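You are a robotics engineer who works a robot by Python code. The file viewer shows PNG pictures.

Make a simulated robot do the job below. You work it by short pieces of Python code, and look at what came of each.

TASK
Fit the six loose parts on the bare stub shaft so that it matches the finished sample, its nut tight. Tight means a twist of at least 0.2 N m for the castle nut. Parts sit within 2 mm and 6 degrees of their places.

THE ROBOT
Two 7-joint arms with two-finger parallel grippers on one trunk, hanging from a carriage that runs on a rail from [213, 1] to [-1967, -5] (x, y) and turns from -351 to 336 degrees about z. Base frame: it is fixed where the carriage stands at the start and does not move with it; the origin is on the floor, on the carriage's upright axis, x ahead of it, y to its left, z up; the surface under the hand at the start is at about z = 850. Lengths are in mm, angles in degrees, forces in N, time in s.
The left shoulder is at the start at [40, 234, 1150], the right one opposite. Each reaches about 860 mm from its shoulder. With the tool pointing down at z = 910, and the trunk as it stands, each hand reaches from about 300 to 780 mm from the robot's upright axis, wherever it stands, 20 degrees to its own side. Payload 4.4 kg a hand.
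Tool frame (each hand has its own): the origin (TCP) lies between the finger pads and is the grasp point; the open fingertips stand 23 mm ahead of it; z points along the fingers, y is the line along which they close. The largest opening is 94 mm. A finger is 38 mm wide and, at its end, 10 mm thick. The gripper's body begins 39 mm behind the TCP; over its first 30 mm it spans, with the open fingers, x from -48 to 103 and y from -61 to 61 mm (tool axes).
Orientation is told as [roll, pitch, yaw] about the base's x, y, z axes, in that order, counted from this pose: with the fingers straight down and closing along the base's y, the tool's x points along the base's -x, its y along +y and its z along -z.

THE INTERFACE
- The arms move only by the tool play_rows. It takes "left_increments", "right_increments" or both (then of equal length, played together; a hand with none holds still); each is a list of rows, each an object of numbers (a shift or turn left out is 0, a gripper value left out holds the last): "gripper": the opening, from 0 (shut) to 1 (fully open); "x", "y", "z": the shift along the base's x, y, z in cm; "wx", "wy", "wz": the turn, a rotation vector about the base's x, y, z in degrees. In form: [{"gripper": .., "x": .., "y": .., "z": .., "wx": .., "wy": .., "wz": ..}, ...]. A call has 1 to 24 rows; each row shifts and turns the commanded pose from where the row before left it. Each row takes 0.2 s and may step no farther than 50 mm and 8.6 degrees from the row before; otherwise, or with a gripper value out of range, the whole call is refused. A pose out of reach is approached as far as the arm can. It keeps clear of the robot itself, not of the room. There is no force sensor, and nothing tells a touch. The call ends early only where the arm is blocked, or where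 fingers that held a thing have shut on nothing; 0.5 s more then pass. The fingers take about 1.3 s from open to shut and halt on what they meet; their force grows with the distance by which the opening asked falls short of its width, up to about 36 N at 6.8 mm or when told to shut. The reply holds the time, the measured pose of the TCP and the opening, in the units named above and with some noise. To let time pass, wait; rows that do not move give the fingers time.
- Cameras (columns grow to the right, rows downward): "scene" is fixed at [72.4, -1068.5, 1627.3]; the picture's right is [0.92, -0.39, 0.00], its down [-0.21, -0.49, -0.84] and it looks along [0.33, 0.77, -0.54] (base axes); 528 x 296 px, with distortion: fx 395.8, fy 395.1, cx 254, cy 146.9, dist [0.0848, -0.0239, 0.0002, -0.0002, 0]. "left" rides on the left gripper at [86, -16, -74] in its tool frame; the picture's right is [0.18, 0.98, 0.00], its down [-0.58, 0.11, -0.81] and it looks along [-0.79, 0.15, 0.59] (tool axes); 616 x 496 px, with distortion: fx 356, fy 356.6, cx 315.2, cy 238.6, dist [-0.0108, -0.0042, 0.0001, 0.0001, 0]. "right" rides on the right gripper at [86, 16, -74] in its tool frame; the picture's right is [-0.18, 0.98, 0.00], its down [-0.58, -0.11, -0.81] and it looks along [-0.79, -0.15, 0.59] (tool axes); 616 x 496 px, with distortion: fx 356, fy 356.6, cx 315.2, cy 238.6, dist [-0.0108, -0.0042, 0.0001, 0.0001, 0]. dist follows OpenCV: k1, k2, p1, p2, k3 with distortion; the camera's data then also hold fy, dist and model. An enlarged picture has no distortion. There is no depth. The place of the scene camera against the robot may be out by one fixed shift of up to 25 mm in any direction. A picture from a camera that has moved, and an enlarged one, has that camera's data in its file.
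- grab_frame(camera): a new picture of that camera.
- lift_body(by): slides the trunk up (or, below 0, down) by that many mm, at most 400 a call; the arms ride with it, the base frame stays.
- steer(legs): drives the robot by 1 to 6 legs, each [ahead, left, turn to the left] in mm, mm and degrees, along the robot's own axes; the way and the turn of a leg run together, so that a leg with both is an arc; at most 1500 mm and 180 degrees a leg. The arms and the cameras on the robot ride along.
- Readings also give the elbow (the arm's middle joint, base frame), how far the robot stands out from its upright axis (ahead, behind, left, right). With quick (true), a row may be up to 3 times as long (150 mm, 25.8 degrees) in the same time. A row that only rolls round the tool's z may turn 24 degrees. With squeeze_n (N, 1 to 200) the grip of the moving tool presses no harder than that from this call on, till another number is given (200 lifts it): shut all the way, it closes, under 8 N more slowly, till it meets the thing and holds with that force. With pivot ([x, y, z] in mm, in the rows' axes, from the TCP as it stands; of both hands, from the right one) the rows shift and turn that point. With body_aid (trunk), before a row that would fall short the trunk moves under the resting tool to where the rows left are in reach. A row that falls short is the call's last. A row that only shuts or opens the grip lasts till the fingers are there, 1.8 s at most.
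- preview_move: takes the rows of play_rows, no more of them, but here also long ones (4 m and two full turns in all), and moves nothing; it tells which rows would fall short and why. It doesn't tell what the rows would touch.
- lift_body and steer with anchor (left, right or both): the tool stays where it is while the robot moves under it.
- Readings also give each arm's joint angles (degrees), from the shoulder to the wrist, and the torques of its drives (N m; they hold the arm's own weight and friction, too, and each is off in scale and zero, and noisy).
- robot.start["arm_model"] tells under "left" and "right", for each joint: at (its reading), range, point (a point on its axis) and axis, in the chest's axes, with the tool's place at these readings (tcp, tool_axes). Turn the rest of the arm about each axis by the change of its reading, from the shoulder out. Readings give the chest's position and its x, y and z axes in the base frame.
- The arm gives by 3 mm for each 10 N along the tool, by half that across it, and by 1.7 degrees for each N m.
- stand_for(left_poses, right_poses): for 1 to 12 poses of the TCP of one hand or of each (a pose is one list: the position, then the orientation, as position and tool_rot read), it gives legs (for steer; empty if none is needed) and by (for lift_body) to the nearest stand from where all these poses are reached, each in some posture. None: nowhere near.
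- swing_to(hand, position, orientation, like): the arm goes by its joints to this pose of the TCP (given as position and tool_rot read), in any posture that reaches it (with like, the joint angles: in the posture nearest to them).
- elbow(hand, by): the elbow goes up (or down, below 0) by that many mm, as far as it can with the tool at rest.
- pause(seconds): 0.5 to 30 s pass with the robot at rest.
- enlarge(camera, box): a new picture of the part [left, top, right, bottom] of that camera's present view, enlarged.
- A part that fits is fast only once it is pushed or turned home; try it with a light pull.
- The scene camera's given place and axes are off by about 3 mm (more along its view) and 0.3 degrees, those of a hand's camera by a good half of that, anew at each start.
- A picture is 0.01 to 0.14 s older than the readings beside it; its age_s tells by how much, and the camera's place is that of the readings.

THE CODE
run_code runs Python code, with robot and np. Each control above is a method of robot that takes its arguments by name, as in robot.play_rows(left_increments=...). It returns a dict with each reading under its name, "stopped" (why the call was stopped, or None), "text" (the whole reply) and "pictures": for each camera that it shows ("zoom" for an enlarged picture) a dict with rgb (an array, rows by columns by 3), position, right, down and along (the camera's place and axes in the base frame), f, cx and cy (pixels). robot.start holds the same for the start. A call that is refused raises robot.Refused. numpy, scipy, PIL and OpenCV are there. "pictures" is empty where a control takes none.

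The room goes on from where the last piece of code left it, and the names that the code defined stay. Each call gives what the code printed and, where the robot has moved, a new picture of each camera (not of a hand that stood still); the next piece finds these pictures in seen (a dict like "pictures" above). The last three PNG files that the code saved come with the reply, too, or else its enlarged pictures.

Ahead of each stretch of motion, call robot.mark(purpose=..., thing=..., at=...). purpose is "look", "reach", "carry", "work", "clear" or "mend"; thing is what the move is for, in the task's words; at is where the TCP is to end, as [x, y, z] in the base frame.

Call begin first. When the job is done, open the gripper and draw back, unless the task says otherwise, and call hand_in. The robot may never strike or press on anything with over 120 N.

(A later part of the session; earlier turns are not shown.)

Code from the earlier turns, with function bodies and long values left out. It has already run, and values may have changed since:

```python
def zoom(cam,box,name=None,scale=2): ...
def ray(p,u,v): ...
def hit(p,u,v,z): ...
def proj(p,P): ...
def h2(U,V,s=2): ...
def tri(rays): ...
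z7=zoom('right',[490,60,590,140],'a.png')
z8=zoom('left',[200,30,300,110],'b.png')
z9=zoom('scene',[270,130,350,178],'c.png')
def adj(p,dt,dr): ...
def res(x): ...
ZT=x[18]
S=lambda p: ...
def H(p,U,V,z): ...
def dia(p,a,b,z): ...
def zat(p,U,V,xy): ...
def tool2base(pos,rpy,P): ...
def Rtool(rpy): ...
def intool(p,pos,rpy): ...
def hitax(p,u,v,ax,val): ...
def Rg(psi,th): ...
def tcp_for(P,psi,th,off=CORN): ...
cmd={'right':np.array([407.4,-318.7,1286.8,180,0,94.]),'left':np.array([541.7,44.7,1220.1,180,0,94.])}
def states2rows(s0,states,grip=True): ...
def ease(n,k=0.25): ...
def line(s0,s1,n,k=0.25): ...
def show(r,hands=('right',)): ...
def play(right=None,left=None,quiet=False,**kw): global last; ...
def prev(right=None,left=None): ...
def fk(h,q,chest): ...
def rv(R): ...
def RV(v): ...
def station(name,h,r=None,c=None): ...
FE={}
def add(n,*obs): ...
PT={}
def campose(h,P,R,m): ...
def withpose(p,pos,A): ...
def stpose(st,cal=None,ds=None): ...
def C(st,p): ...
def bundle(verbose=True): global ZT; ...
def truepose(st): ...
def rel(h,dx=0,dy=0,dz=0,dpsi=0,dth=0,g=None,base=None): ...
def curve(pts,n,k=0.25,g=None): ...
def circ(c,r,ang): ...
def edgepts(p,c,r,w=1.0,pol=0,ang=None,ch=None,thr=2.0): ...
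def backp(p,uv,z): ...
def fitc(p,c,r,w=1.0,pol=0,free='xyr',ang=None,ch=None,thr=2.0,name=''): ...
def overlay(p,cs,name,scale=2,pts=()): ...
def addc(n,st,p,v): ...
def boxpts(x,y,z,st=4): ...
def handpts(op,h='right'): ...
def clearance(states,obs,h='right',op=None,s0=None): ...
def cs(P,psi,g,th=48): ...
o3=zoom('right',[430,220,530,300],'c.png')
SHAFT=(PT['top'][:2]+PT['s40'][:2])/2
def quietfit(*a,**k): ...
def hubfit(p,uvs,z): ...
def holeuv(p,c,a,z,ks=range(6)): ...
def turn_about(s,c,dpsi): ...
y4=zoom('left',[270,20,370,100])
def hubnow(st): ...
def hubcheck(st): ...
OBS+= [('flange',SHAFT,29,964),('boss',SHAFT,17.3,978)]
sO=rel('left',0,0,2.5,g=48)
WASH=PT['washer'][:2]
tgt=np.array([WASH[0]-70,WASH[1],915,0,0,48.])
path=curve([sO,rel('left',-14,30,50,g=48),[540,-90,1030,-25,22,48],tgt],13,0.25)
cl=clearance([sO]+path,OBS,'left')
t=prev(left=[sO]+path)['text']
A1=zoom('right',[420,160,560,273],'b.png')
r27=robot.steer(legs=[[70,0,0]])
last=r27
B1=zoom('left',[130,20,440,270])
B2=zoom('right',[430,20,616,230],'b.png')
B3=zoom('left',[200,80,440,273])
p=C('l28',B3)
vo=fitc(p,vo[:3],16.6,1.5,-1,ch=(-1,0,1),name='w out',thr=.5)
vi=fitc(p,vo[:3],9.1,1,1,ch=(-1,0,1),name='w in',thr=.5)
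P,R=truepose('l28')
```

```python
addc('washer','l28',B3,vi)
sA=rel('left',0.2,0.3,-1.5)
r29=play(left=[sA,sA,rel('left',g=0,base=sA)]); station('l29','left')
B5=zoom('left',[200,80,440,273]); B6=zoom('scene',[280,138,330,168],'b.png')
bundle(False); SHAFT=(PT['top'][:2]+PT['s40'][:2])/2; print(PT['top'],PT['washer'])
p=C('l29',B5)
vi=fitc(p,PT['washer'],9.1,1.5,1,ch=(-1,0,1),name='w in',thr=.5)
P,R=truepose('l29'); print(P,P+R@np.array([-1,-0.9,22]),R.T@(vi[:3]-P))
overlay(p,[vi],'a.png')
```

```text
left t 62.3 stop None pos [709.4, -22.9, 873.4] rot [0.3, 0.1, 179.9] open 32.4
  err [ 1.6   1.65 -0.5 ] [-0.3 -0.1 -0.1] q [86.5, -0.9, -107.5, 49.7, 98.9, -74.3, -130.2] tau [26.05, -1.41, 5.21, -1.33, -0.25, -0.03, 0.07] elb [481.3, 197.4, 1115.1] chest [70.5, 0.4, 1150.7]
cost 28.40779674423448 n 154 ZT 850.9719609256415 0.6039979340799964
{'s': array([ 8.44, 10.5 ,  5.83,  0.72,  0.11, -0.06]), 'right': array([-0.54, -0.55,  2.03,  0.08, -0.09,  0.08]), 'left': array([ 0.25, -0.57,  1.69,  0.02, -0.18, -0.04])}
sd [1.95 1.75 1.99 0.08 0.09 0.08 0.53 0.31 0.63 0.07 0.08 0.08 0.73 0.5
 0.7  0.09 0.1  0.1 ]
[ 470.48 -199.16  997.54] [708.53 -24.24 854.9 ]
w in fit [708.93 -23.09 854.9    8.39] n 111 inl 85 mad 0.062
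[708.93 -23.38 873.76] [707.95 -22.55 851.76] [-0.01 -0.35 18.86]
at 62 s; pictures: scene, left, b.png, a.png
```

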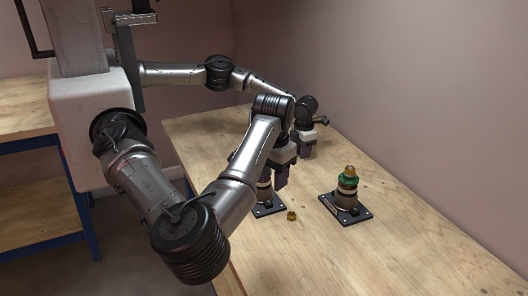

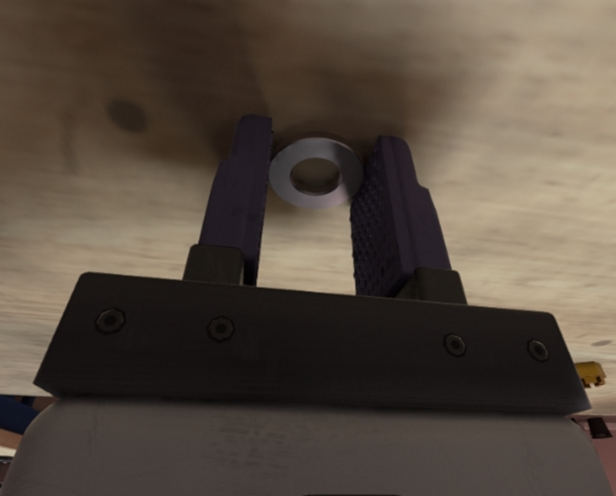

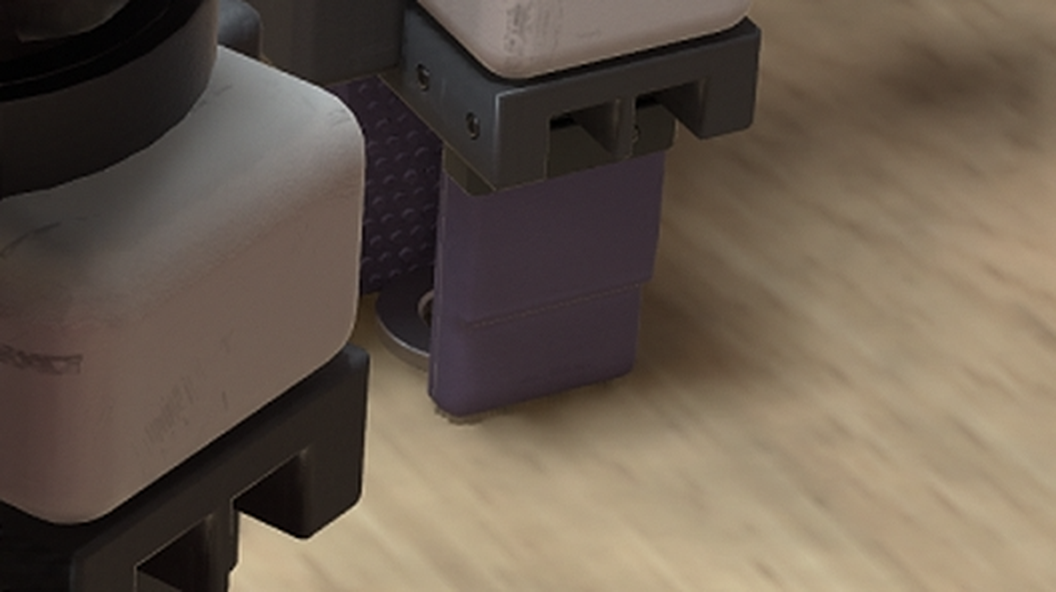

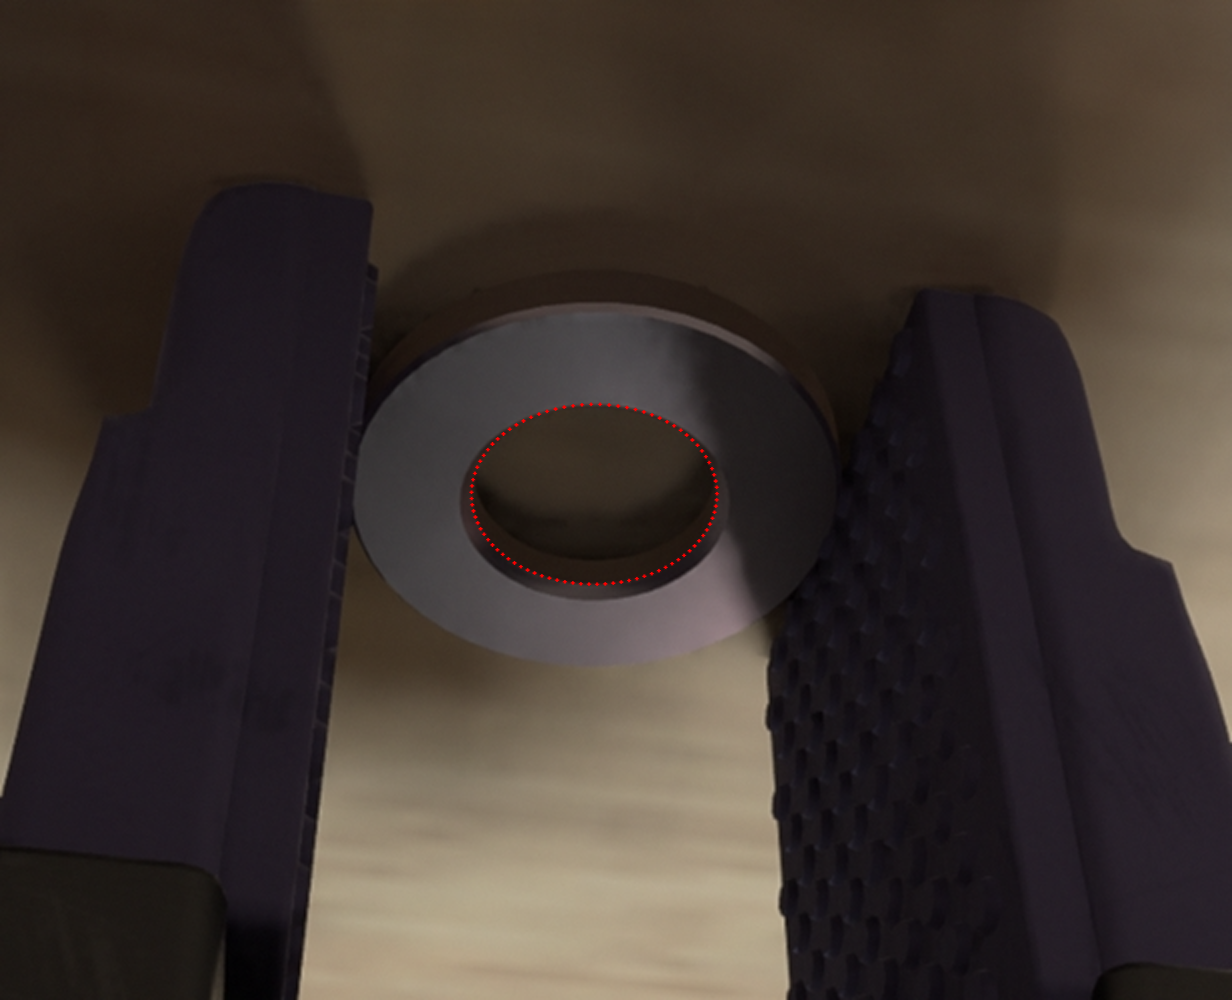

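```python
ZTOP=PT['top'][2]
vi=fitc(p,np.array([708.3,-23.05,854.9]),9.12,0.4,0,name='w in',thr=.5); washT=R.T@(vi[:3]-P); print(washT)
s0=cmd['left'].copy(); d=SHAFT-vi[:2]
sT=rel('left',d[0],d[1],ZTOP+4-ZT)
path=curve([s0,rel('left',-3,-2,110),rel('left',35,26,24,base=sT),sT],14)
robot.mark(purpose='carry',thing='washer onto the stub shaft',at=list(map(float,sT[:3]-[0,0,24])))
cl=clearance(path,OBS,'left',op=33); print(cl); print(np.array(path)[-6:,:3]-sT[:3]); t=prev(left=path)['text']
if 'every row' in t and min(cl)[0]>4:
    r30=play(left=path); station('l30','left')
    D1=zoom('left',[200,60,440,253],'a.png'); D2=zoom('right',[480,140,616,250],'b.png')
```

```text
w in fit [708.1  -23.25 854.9    9.23] n 119 inl 118 mad 0.010
[-0.85 -0.18 18.86]
[(157.0, 'plate'), (162.4, 'plate'), (163.9, 'plate'), (160.4, 'plate'), (155.7, 'plate'), (149.9, 'plate'), (126.9, 'flange'), (98.5, 'flange'), (72.7, 'flange'), (50.8, 'thr'), (22.3, 'thr'), (11.0, 'thr'), (7.5, 'thr'), (7.7, 'thr')]
[[97.4  72.25  2.4 ]
 [71.22 52.84  7.69]
 [44.79 33.24 10.2 ]
 [21.93 16.28  8.56]
 [ 7.07  5.25  3.98]
 [ 0.    0.    0.  ]]
every row is in reach
left t 65.5 stop None pos [473.0, -201.0, 1023.5] rot [0.3, 0.1, 179.9] open 32.4
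  err [ 2.81 -0.48 -0.96] [-0.3 -0.1 -0.1] q [105.2, -12.6, -100.0, 83.3, 106.5, -78.7, -87.0] tau [19.5, 1.08, 7.35, -2.73, -0.22, -0.01, 0.2] elb [455.2, 120.8, 1238.8] chest [70.4, 0.4, 1150.5]
at 65 s; pictures: scene, left, a.png, b.png
```

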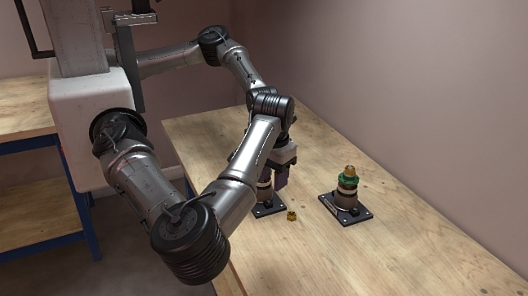

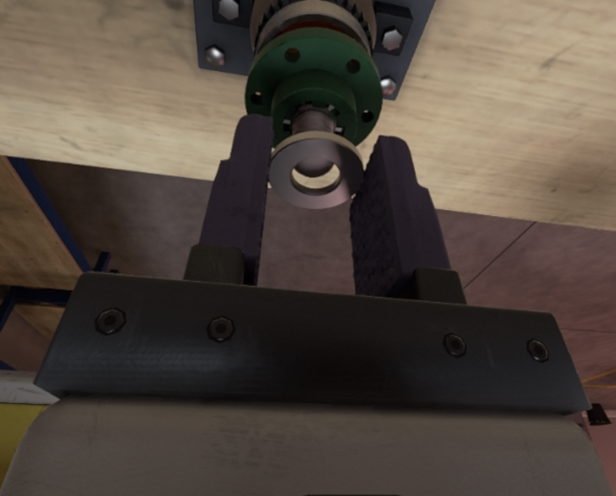

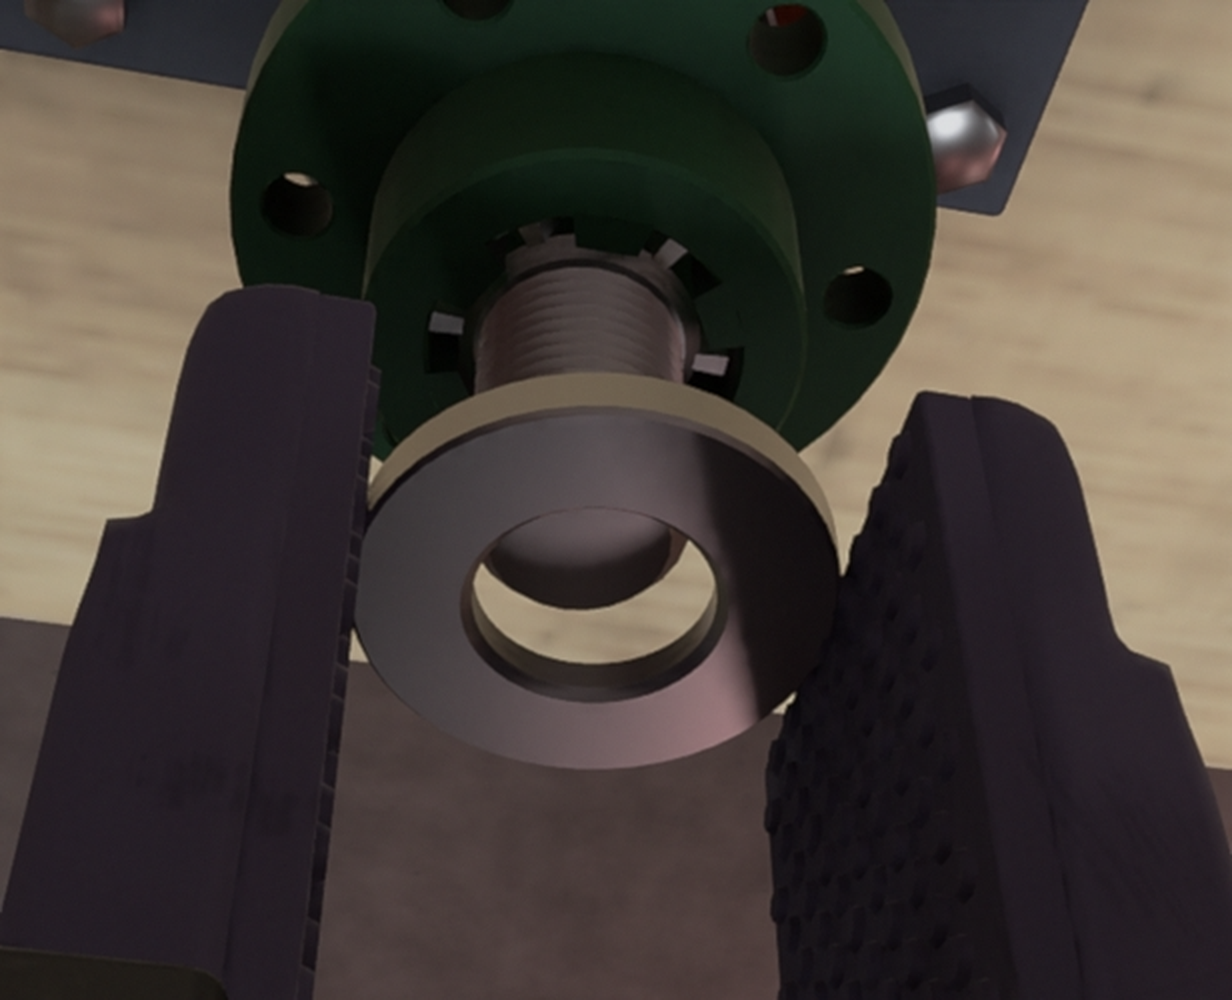

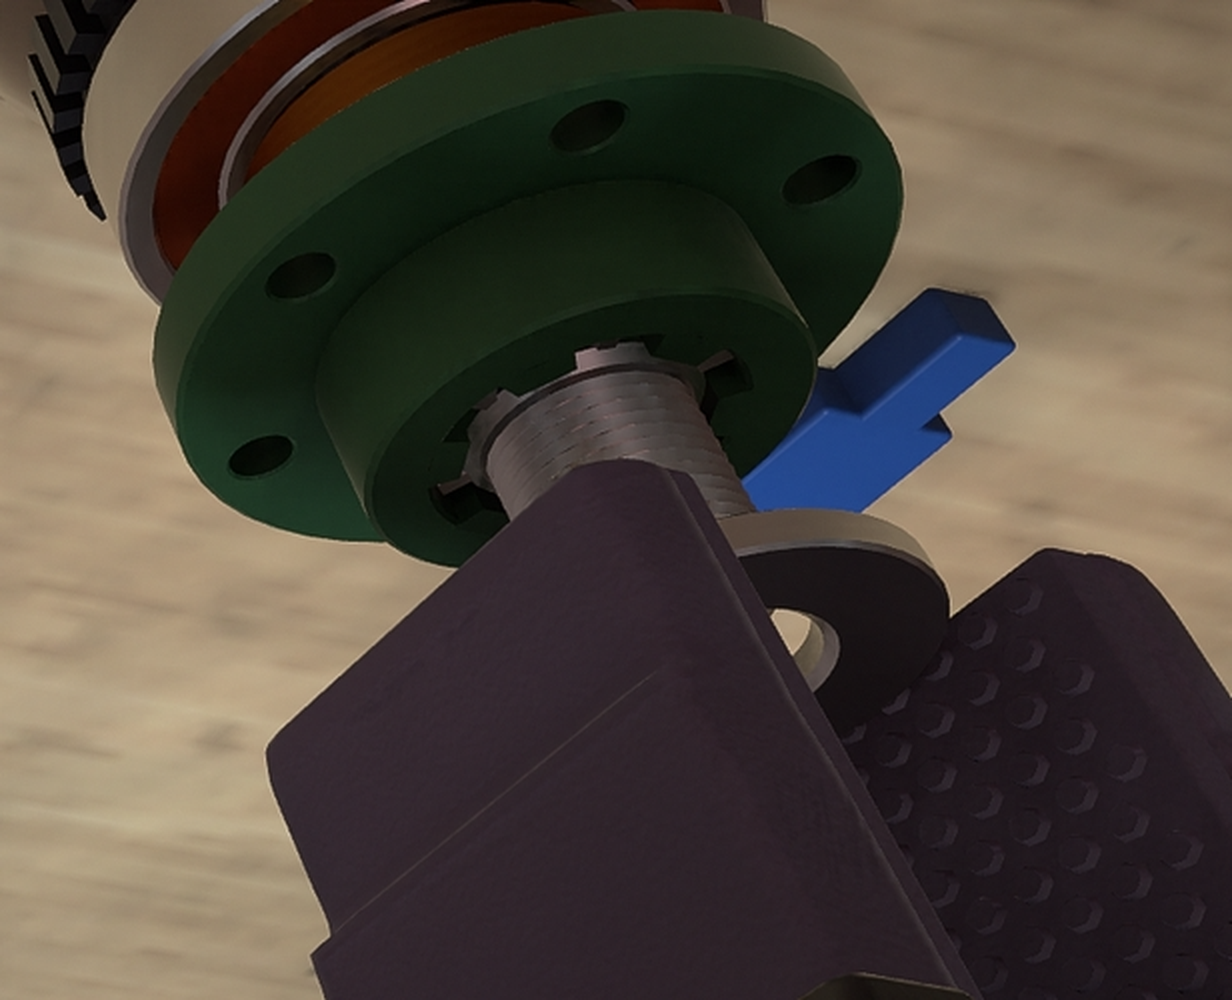

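```python
D3=zoom('left',[190,0,430,193],'c.png')
add('H270',('l30',D1,857,297),('r27',D2,301,275),('r26',A1,367,568))
add('H90',('l30',D1,297,205))
add('H330',('l30',D1,788,40),('r27',D2,261,456),('r26',A1,358,692))
add('H210',('r27',D2,589,126),('r26',A1,581,465))
add('H150',('r27',D2,821,179),('r26',A1,778,502))
add('top',('r26',A1,657,873)); add('t1',('l30',D1,710,364),('r27',D2,456,486))
p=C('l30',D1); P,R=truepose('l30'); w=P+R@washT; print(w)
vi=fitc(p,w,9.23,0.4,0,name='w in',thr=.5)
overlay(p,[vi,np.r_[PT['top'],6.6],np.r_[PT['top']-[0,0,1.4],8]],'a.png',pts=[PT['t1']])
overlay(C('r27',D2),[vi,np.r_[vi[:3],16.55]],'b.png',pts=[PT['t1']])
```

```text
[ 470.75 -200.31 1004.94]
w in fit [ 470.77 -200.3  1004.94    9.22] n 104 inl 87 mad 0.015
at 65 s; pictures: c.png, a.png, b.png
```

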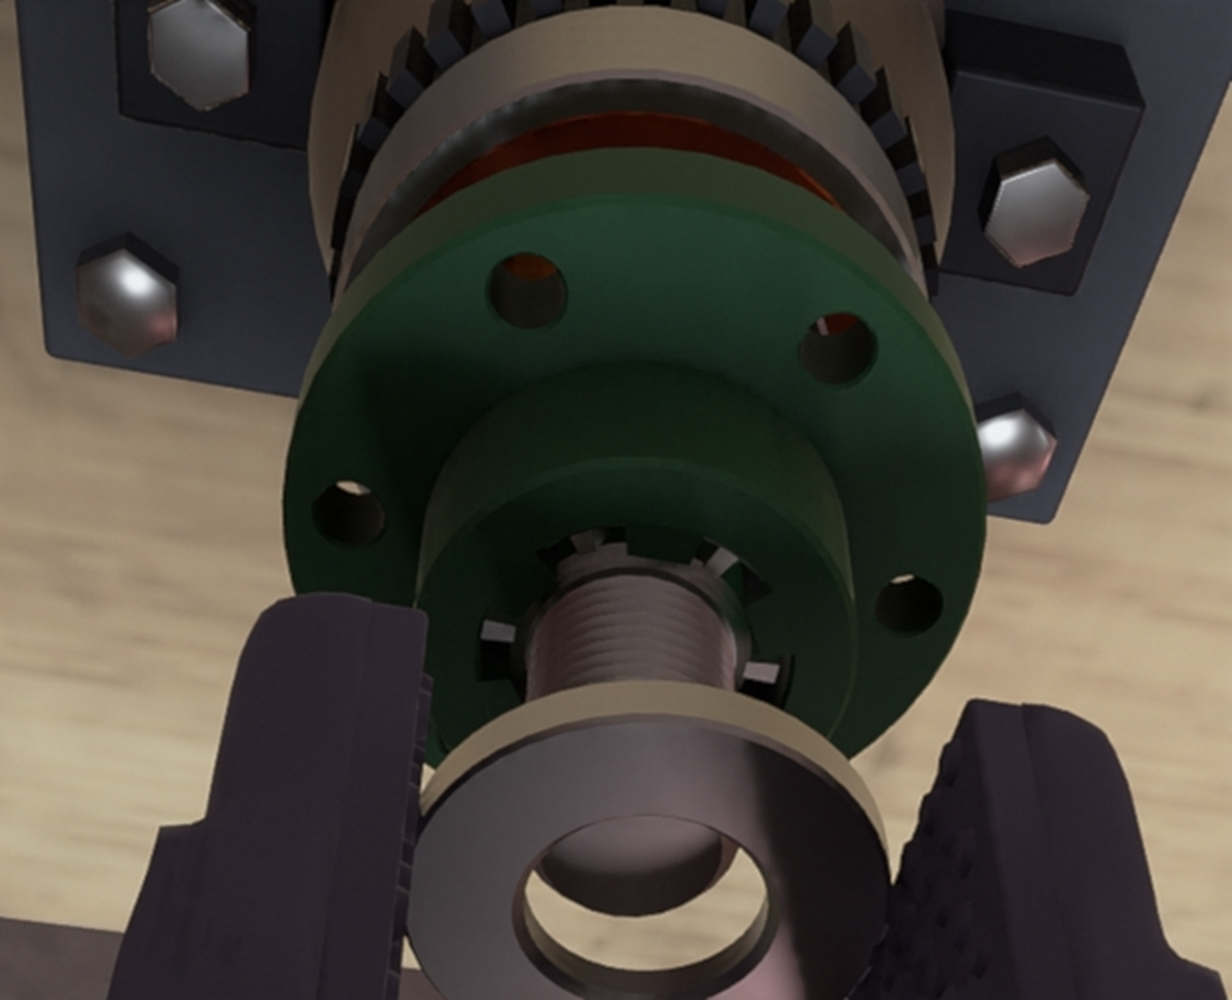

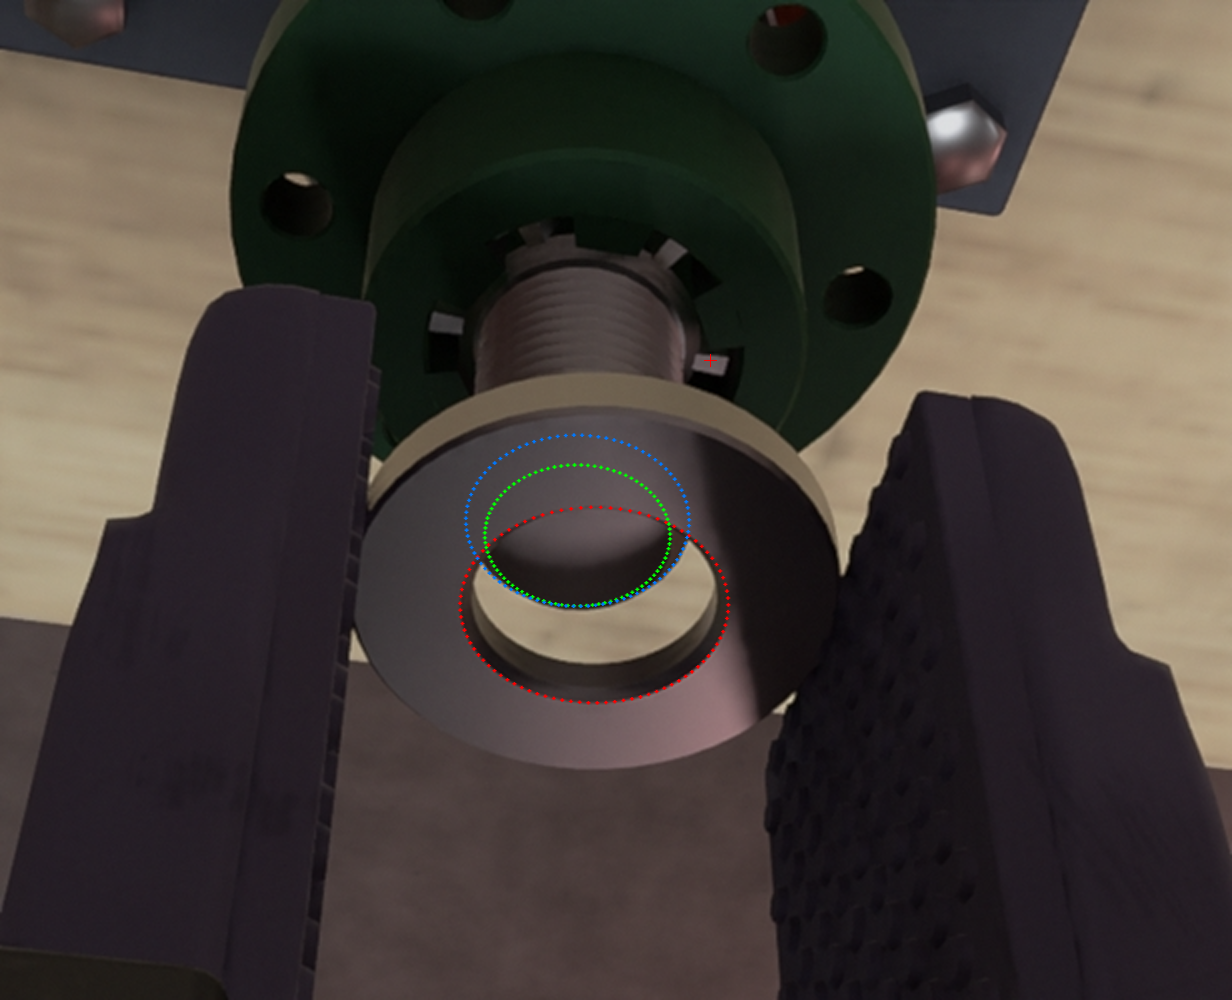

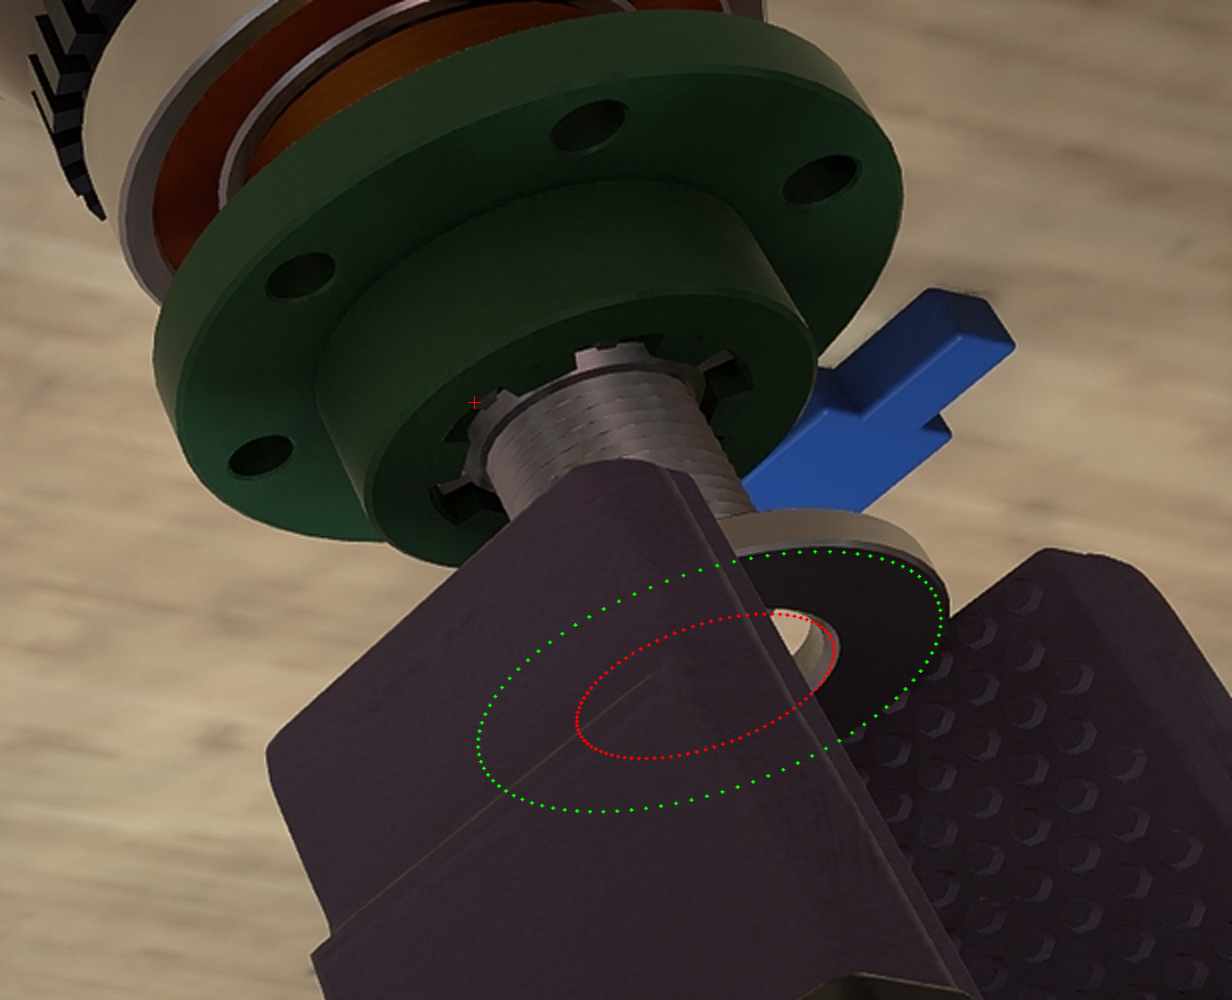

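```python
FE['t1']=[o for o in FE['t1'] if o[0]!='r27']; add('t2',('r27',D2,456,486),('l30',D1,671,252))
add('c1',('l30',D3,1036,213)); add('c2',('l30',D3,199,50)); add('bC',('l30',D3,127,303))
bundle(False); SHAFT=(PT['top'][:2]+PT['s40'][:2])/2; ZTOP=PT['top'][2]
for n in('top','s40','H270','H330','H210','H150','h1','h2','h3','samtop'): print(n,PT[n])
p=C('l29',B5); vi=fitc(p,np.r_[708.1,-23.25,PT['washer'][2]],9.2,0.5,0,name='w in',thr=.5); P,R=truepose('l29'); washT=R.T@(vi[:3]-P)
P,R=truepose('l30'); w=P+R@washT; print(w, PT['top']-w)
overlay(C('l30',D1),[np.r_[w,9.22],np.r_[PT['top'],6.6],np.r_[PT['top']-[0,0,1.4],8]],'a.png',pts=[PT['t1']])
overlay(C('r27',D2),[np.r_[w,9.22],np.r_[w,16.55]],'b.png',pts=[PT['t1']])
```

```text
cost 31.894554156222345 n 176 ZT 851.0615527382415 0.5715260954242123
{'s': array([ 8.43, 10.58,  5.87,  0.72,  0.11, -0.06]), 'right': array([-0.49, -0.6 ,  2.05,  0.07, -0.08,  0.09]), 'left': array([ 0.11, -0.64,  1.63,  0.01, -0.14, -0.04])}
sd [1.83 1.71 1.89 0.08 0.09 0.08 0.48 0.28 0.54 0.07 0.07 0.08 0.58 0.45
 0.6  0.08 0.09 0.1 ]
top [ 470.48 -199.12  997.71]
s40 [ 470.49 -199.22  925.16]
H270 [ 470.38 -223.05  962.57]
H330 [ 490.74 -211.28  962.62]
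H210 [ 450.05 -211.03  962.45]
H150 [ 450.02 -187.43  962.47]
h1 [ 680.78 -352.34  963.56]
h2 [ 660.27 -340.42  963.61]
h3 [ 660.43 -316.99  963.23]
samtop [ 680.74 -328.59  998.33]
w in fit [708.1  -23.19 854.99   9.22] n 119 inl 118 mad 0.011
[ 470.79 -200.15 1004.9 ] [-0.31  1.02 -7.18]
at 65 s; pictures: a.png, b.png
```

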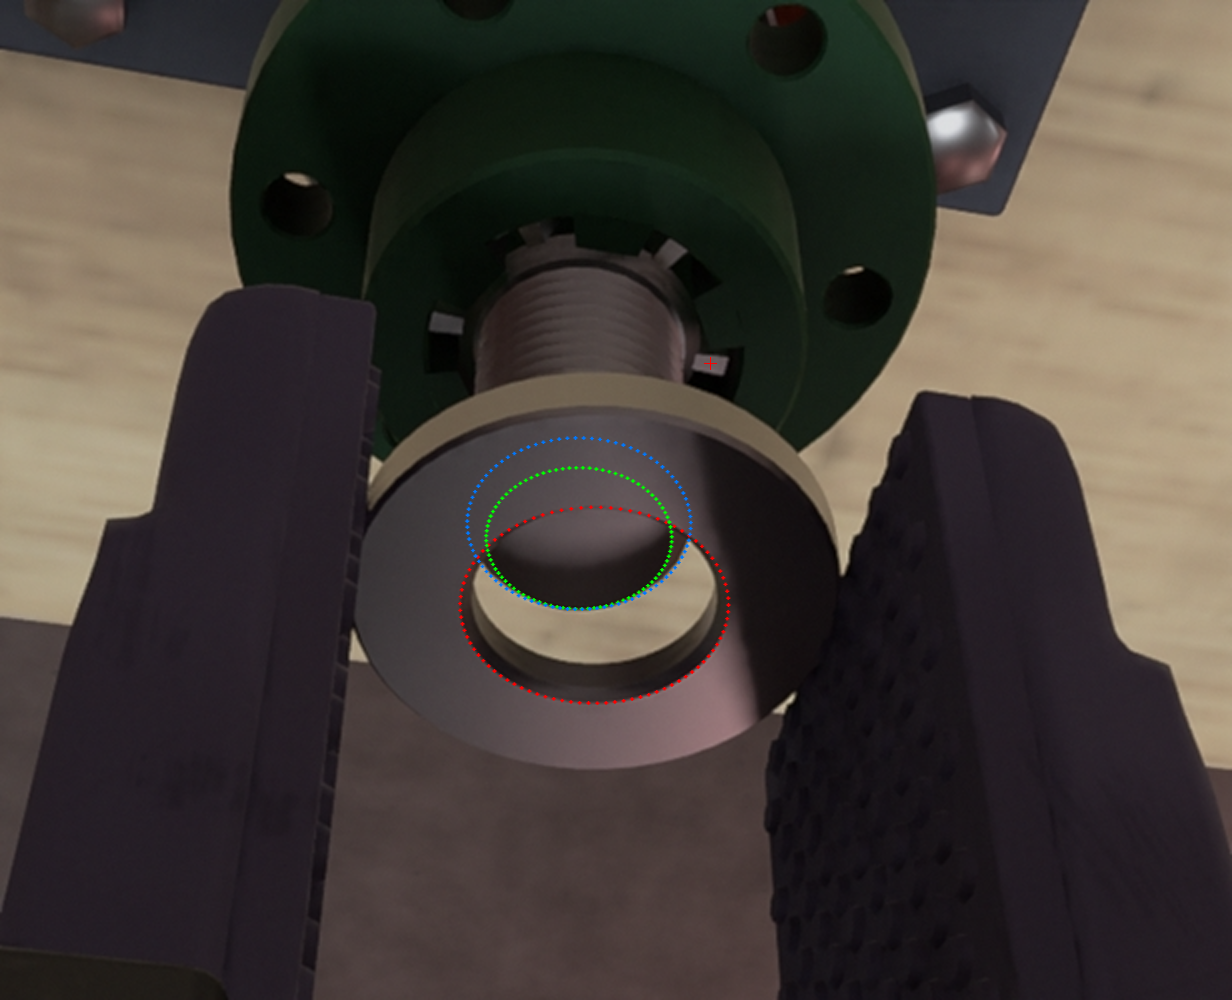

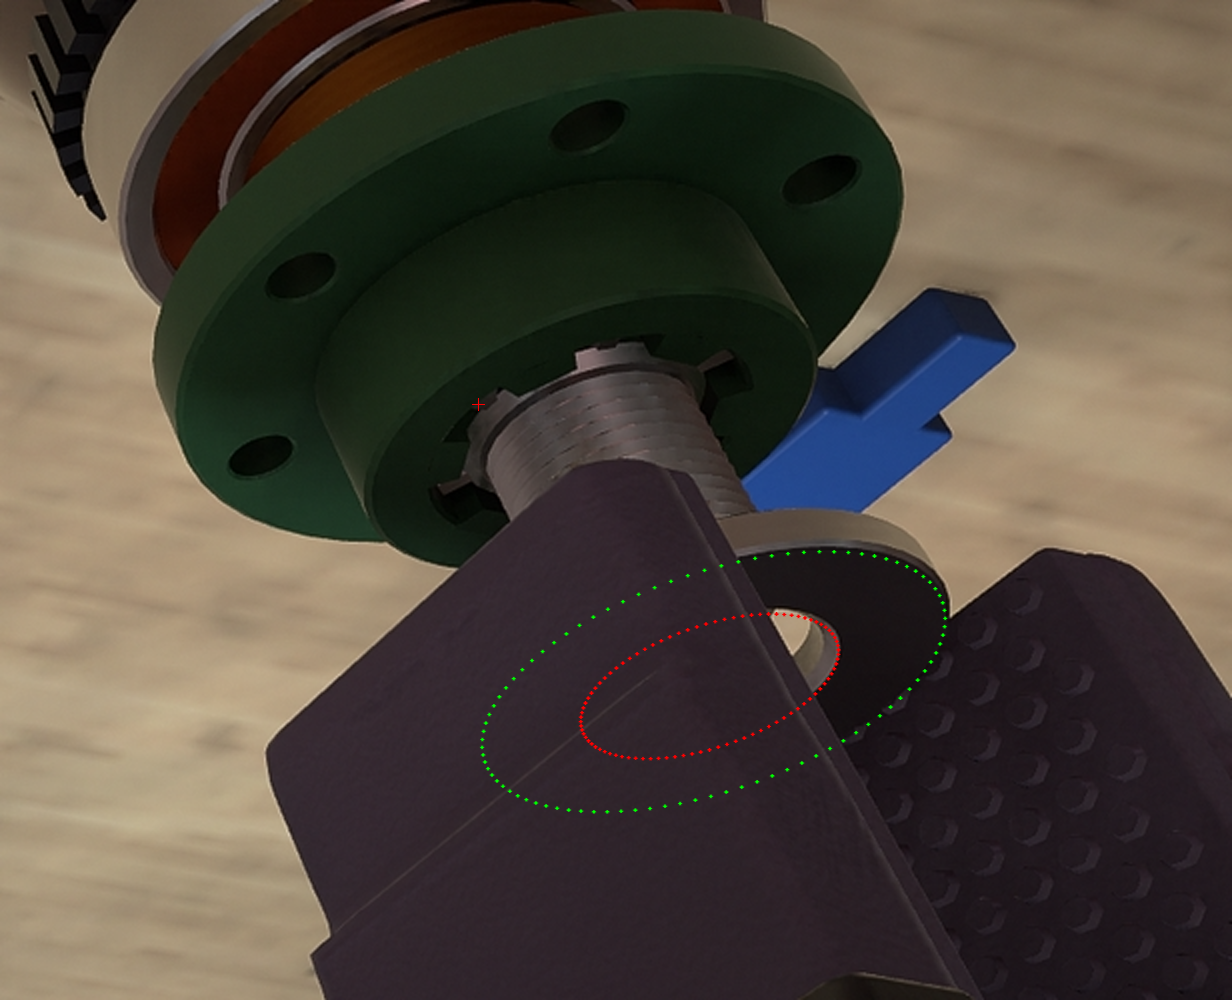

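```python
play(left=[rel('left',-0.15,1.05,dz) for dz in(-0.7,-2.2,-4,-6.5,-9)]); station('l31','left')
D4=zoom('left',[200,60,440,253]); D5=zoom('right',[480,140,616,250],'b.png')
P,R=truepose('l31'); w=P+R@washT; p=C('l31',D4)
vt=fitc(p,PT['top'],6.6,1,0,name='top',thr=.5); print(w)
overlay(p,[np.r_[w,9.22],np.r_[w,16.55],vt],'a.png')
```

```text
left t 66.8 stop None pos [471.5, -199.6, 1014.7] rot [0.3, 0.0, 179.9] open 32.4
  err [ 1.46 -0.13 -0.76] [-0.3  0.  -0.1] q [104.5, -12.6, -100.5, 83.5, 105.8, -78.2, -86.9] tau [19.36, 1.42, 6.68, -2.31, -0.27, 0.08, 0.14] elb [455.3, 121.0, 1232.7] chest [70.5, 0.5, 1150.5]
top fit [ 470.54 -198.61  997.71    6.57] n 120 inl 120 mad 0.014
[ 470.32 -199.23  996.55]
at 67 s; pictures: scene, left, b.png, a.png
```

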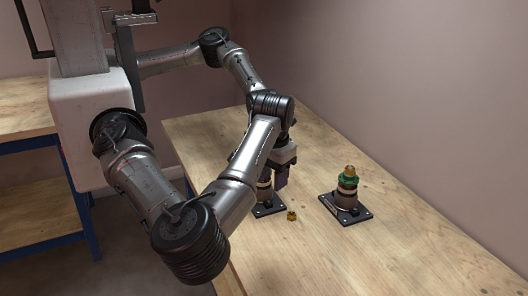

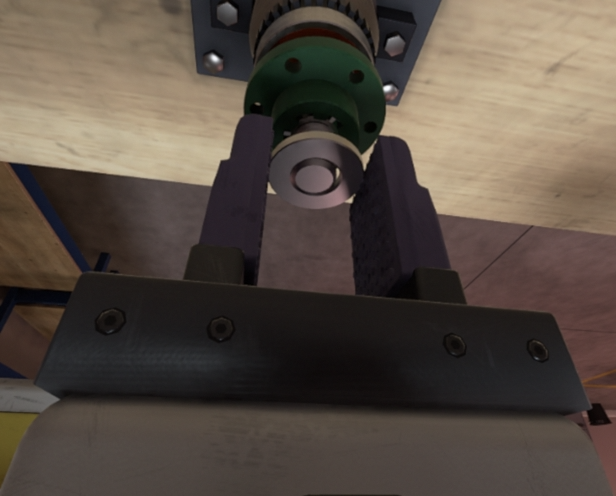

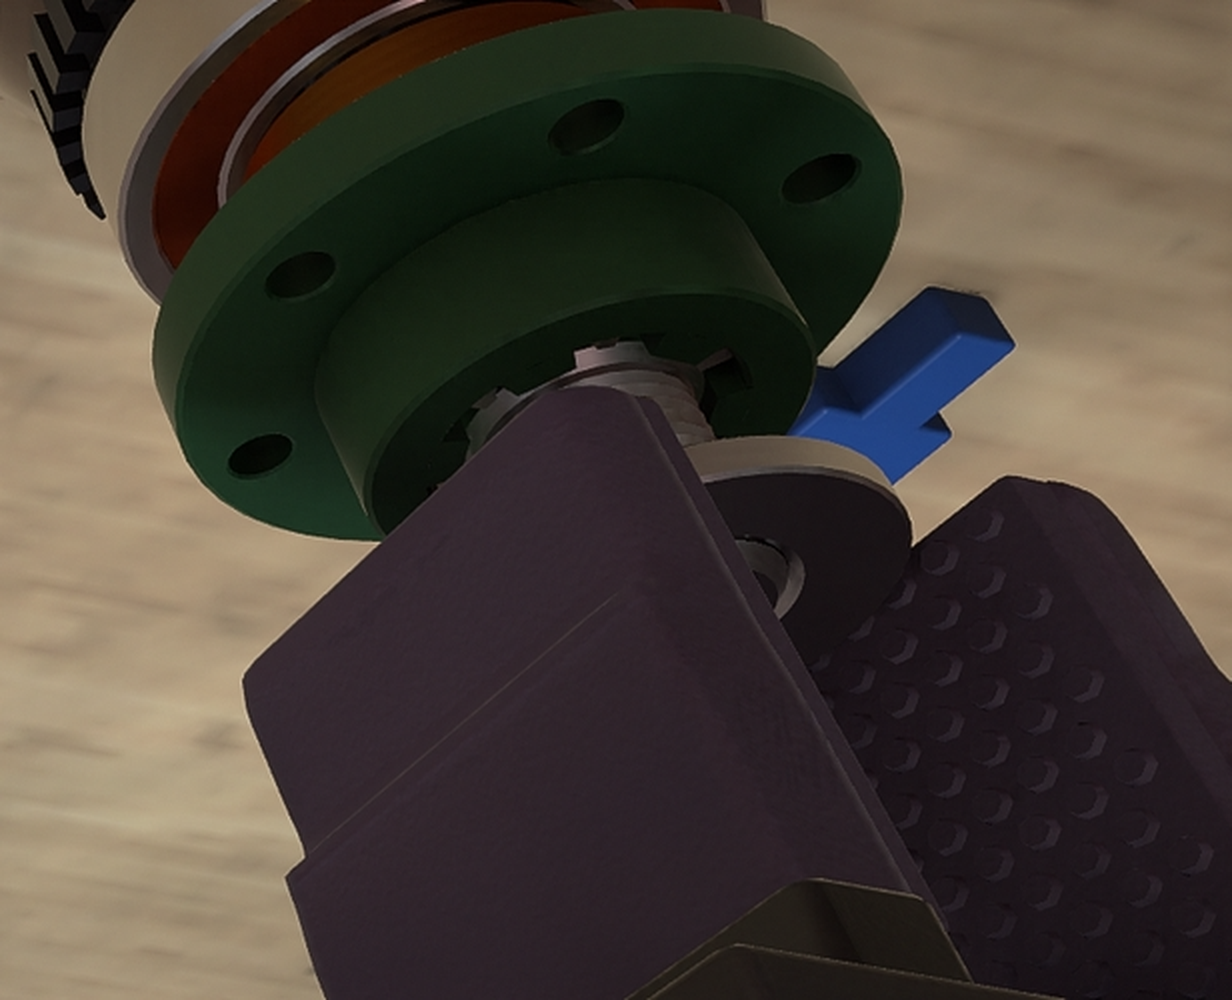

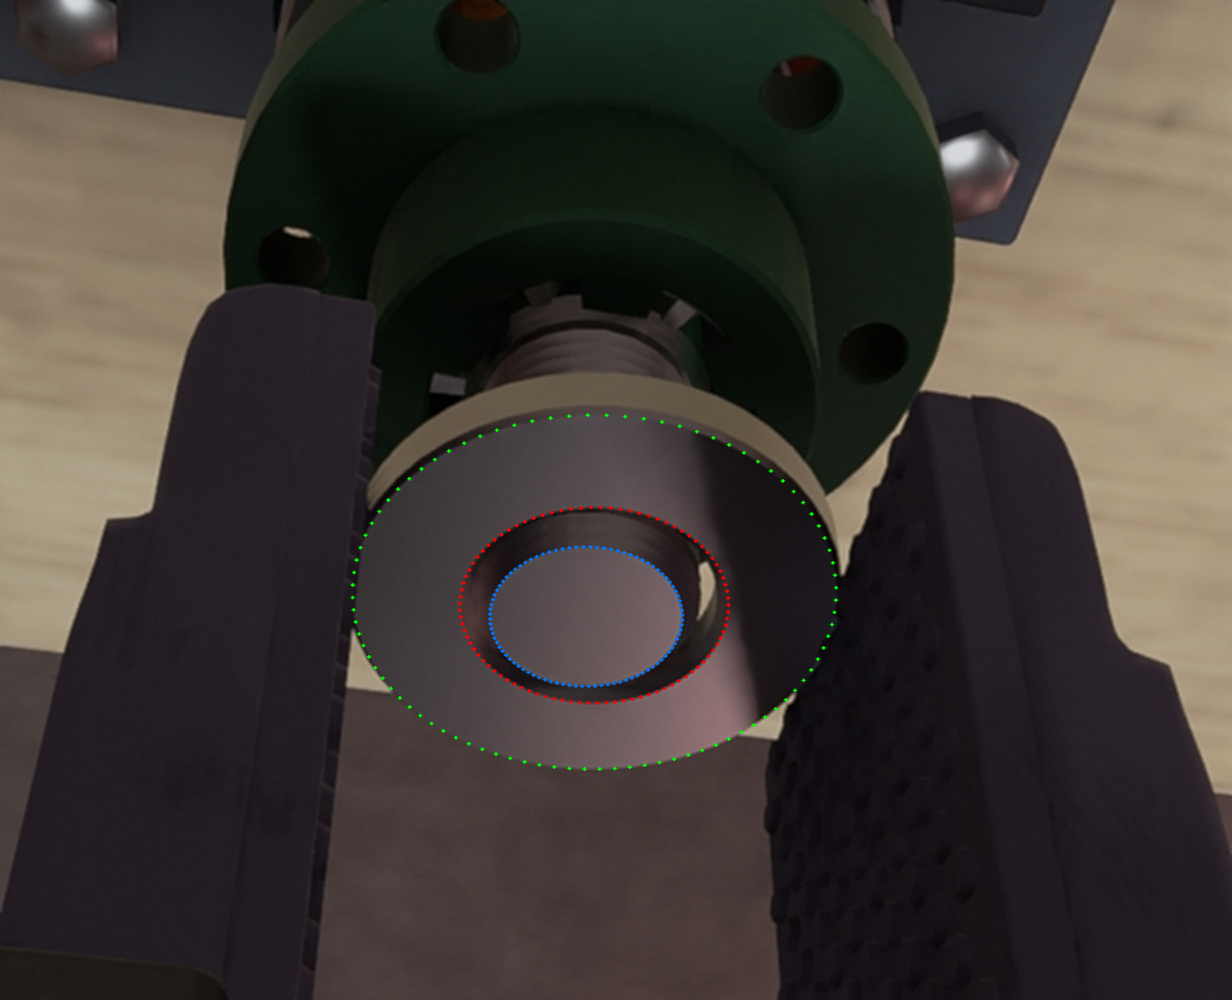

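```python
play(left=[rel('left',0.15,0.55,dz) for dz in(-2,-6,-11,-14.5,-16.2)]); station('l32','left')
D6=zoom('left',[200,60,440,253]); D7=zoom('right',[480,140,616,250],'b.png')
P,R=truepose('l32'); w=P+R@washT; p=C('l32',D6); print(w)
overlay(p,[np.r_[w,9.22],np.r_[w,16.55]],'a.png')
p=C('r14',o3); ZN=ZT+13
V=np.array([H(p,*uv,ZN) for uv in((539,287),(792,351),(849,589),(351,457),(408,692))])
NUT=(V[1]+V[4]+V[2]+V[3])[:2]/4; print(NUT,[(round(np.hypot(*(v[:2]-NUT)),2),round(np.degrees(np.arctan2(*(v[:2]-NUT)[::-1])),1)) for v in V])
def hexp(c,a,z,r=15.55): return circ(np.r_[c,z],r,np.radians(a+60*np.arange(6)))
overlay(C('l21',y4),[],'c.png',pts=list(hexp(NUT,3.4,ZN))+list(hexp(NUT,3.4,ZT)))
```

```text
left t 68.0 stop None pos [472.8, -199.0, 998.8] rot [0.2, 0.1, 179.9] open 32.4
  err [ 2.61 -0.08 -0.46] [-0.2 -0.1 -0.1] q [103.0, -12.6, -101.6, 83.8, 104.5, -77.3, -86.6] tau [18.32, 1.2, 6.4, -2.4, -0.35, 0.14, 0.04] elb [464.7, 120.8, 1223.7] chest [70.5, 0.4, 1150.6]
[ 470.94 -198.27  980.45]
[ 516.43 -305.19] [(np.float64(15.45), np.float64(63.7)), (np.float64(15.55), np.float64(3.3)), (np.float64(15.52), np.float64(-56.5)), (np.float64(15.5), np.float64(123.3)), (np.float64(15.59), np.float64(-176.7))]
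at 68 s; pictures: scene, left, b.png, a.png, c.png
```

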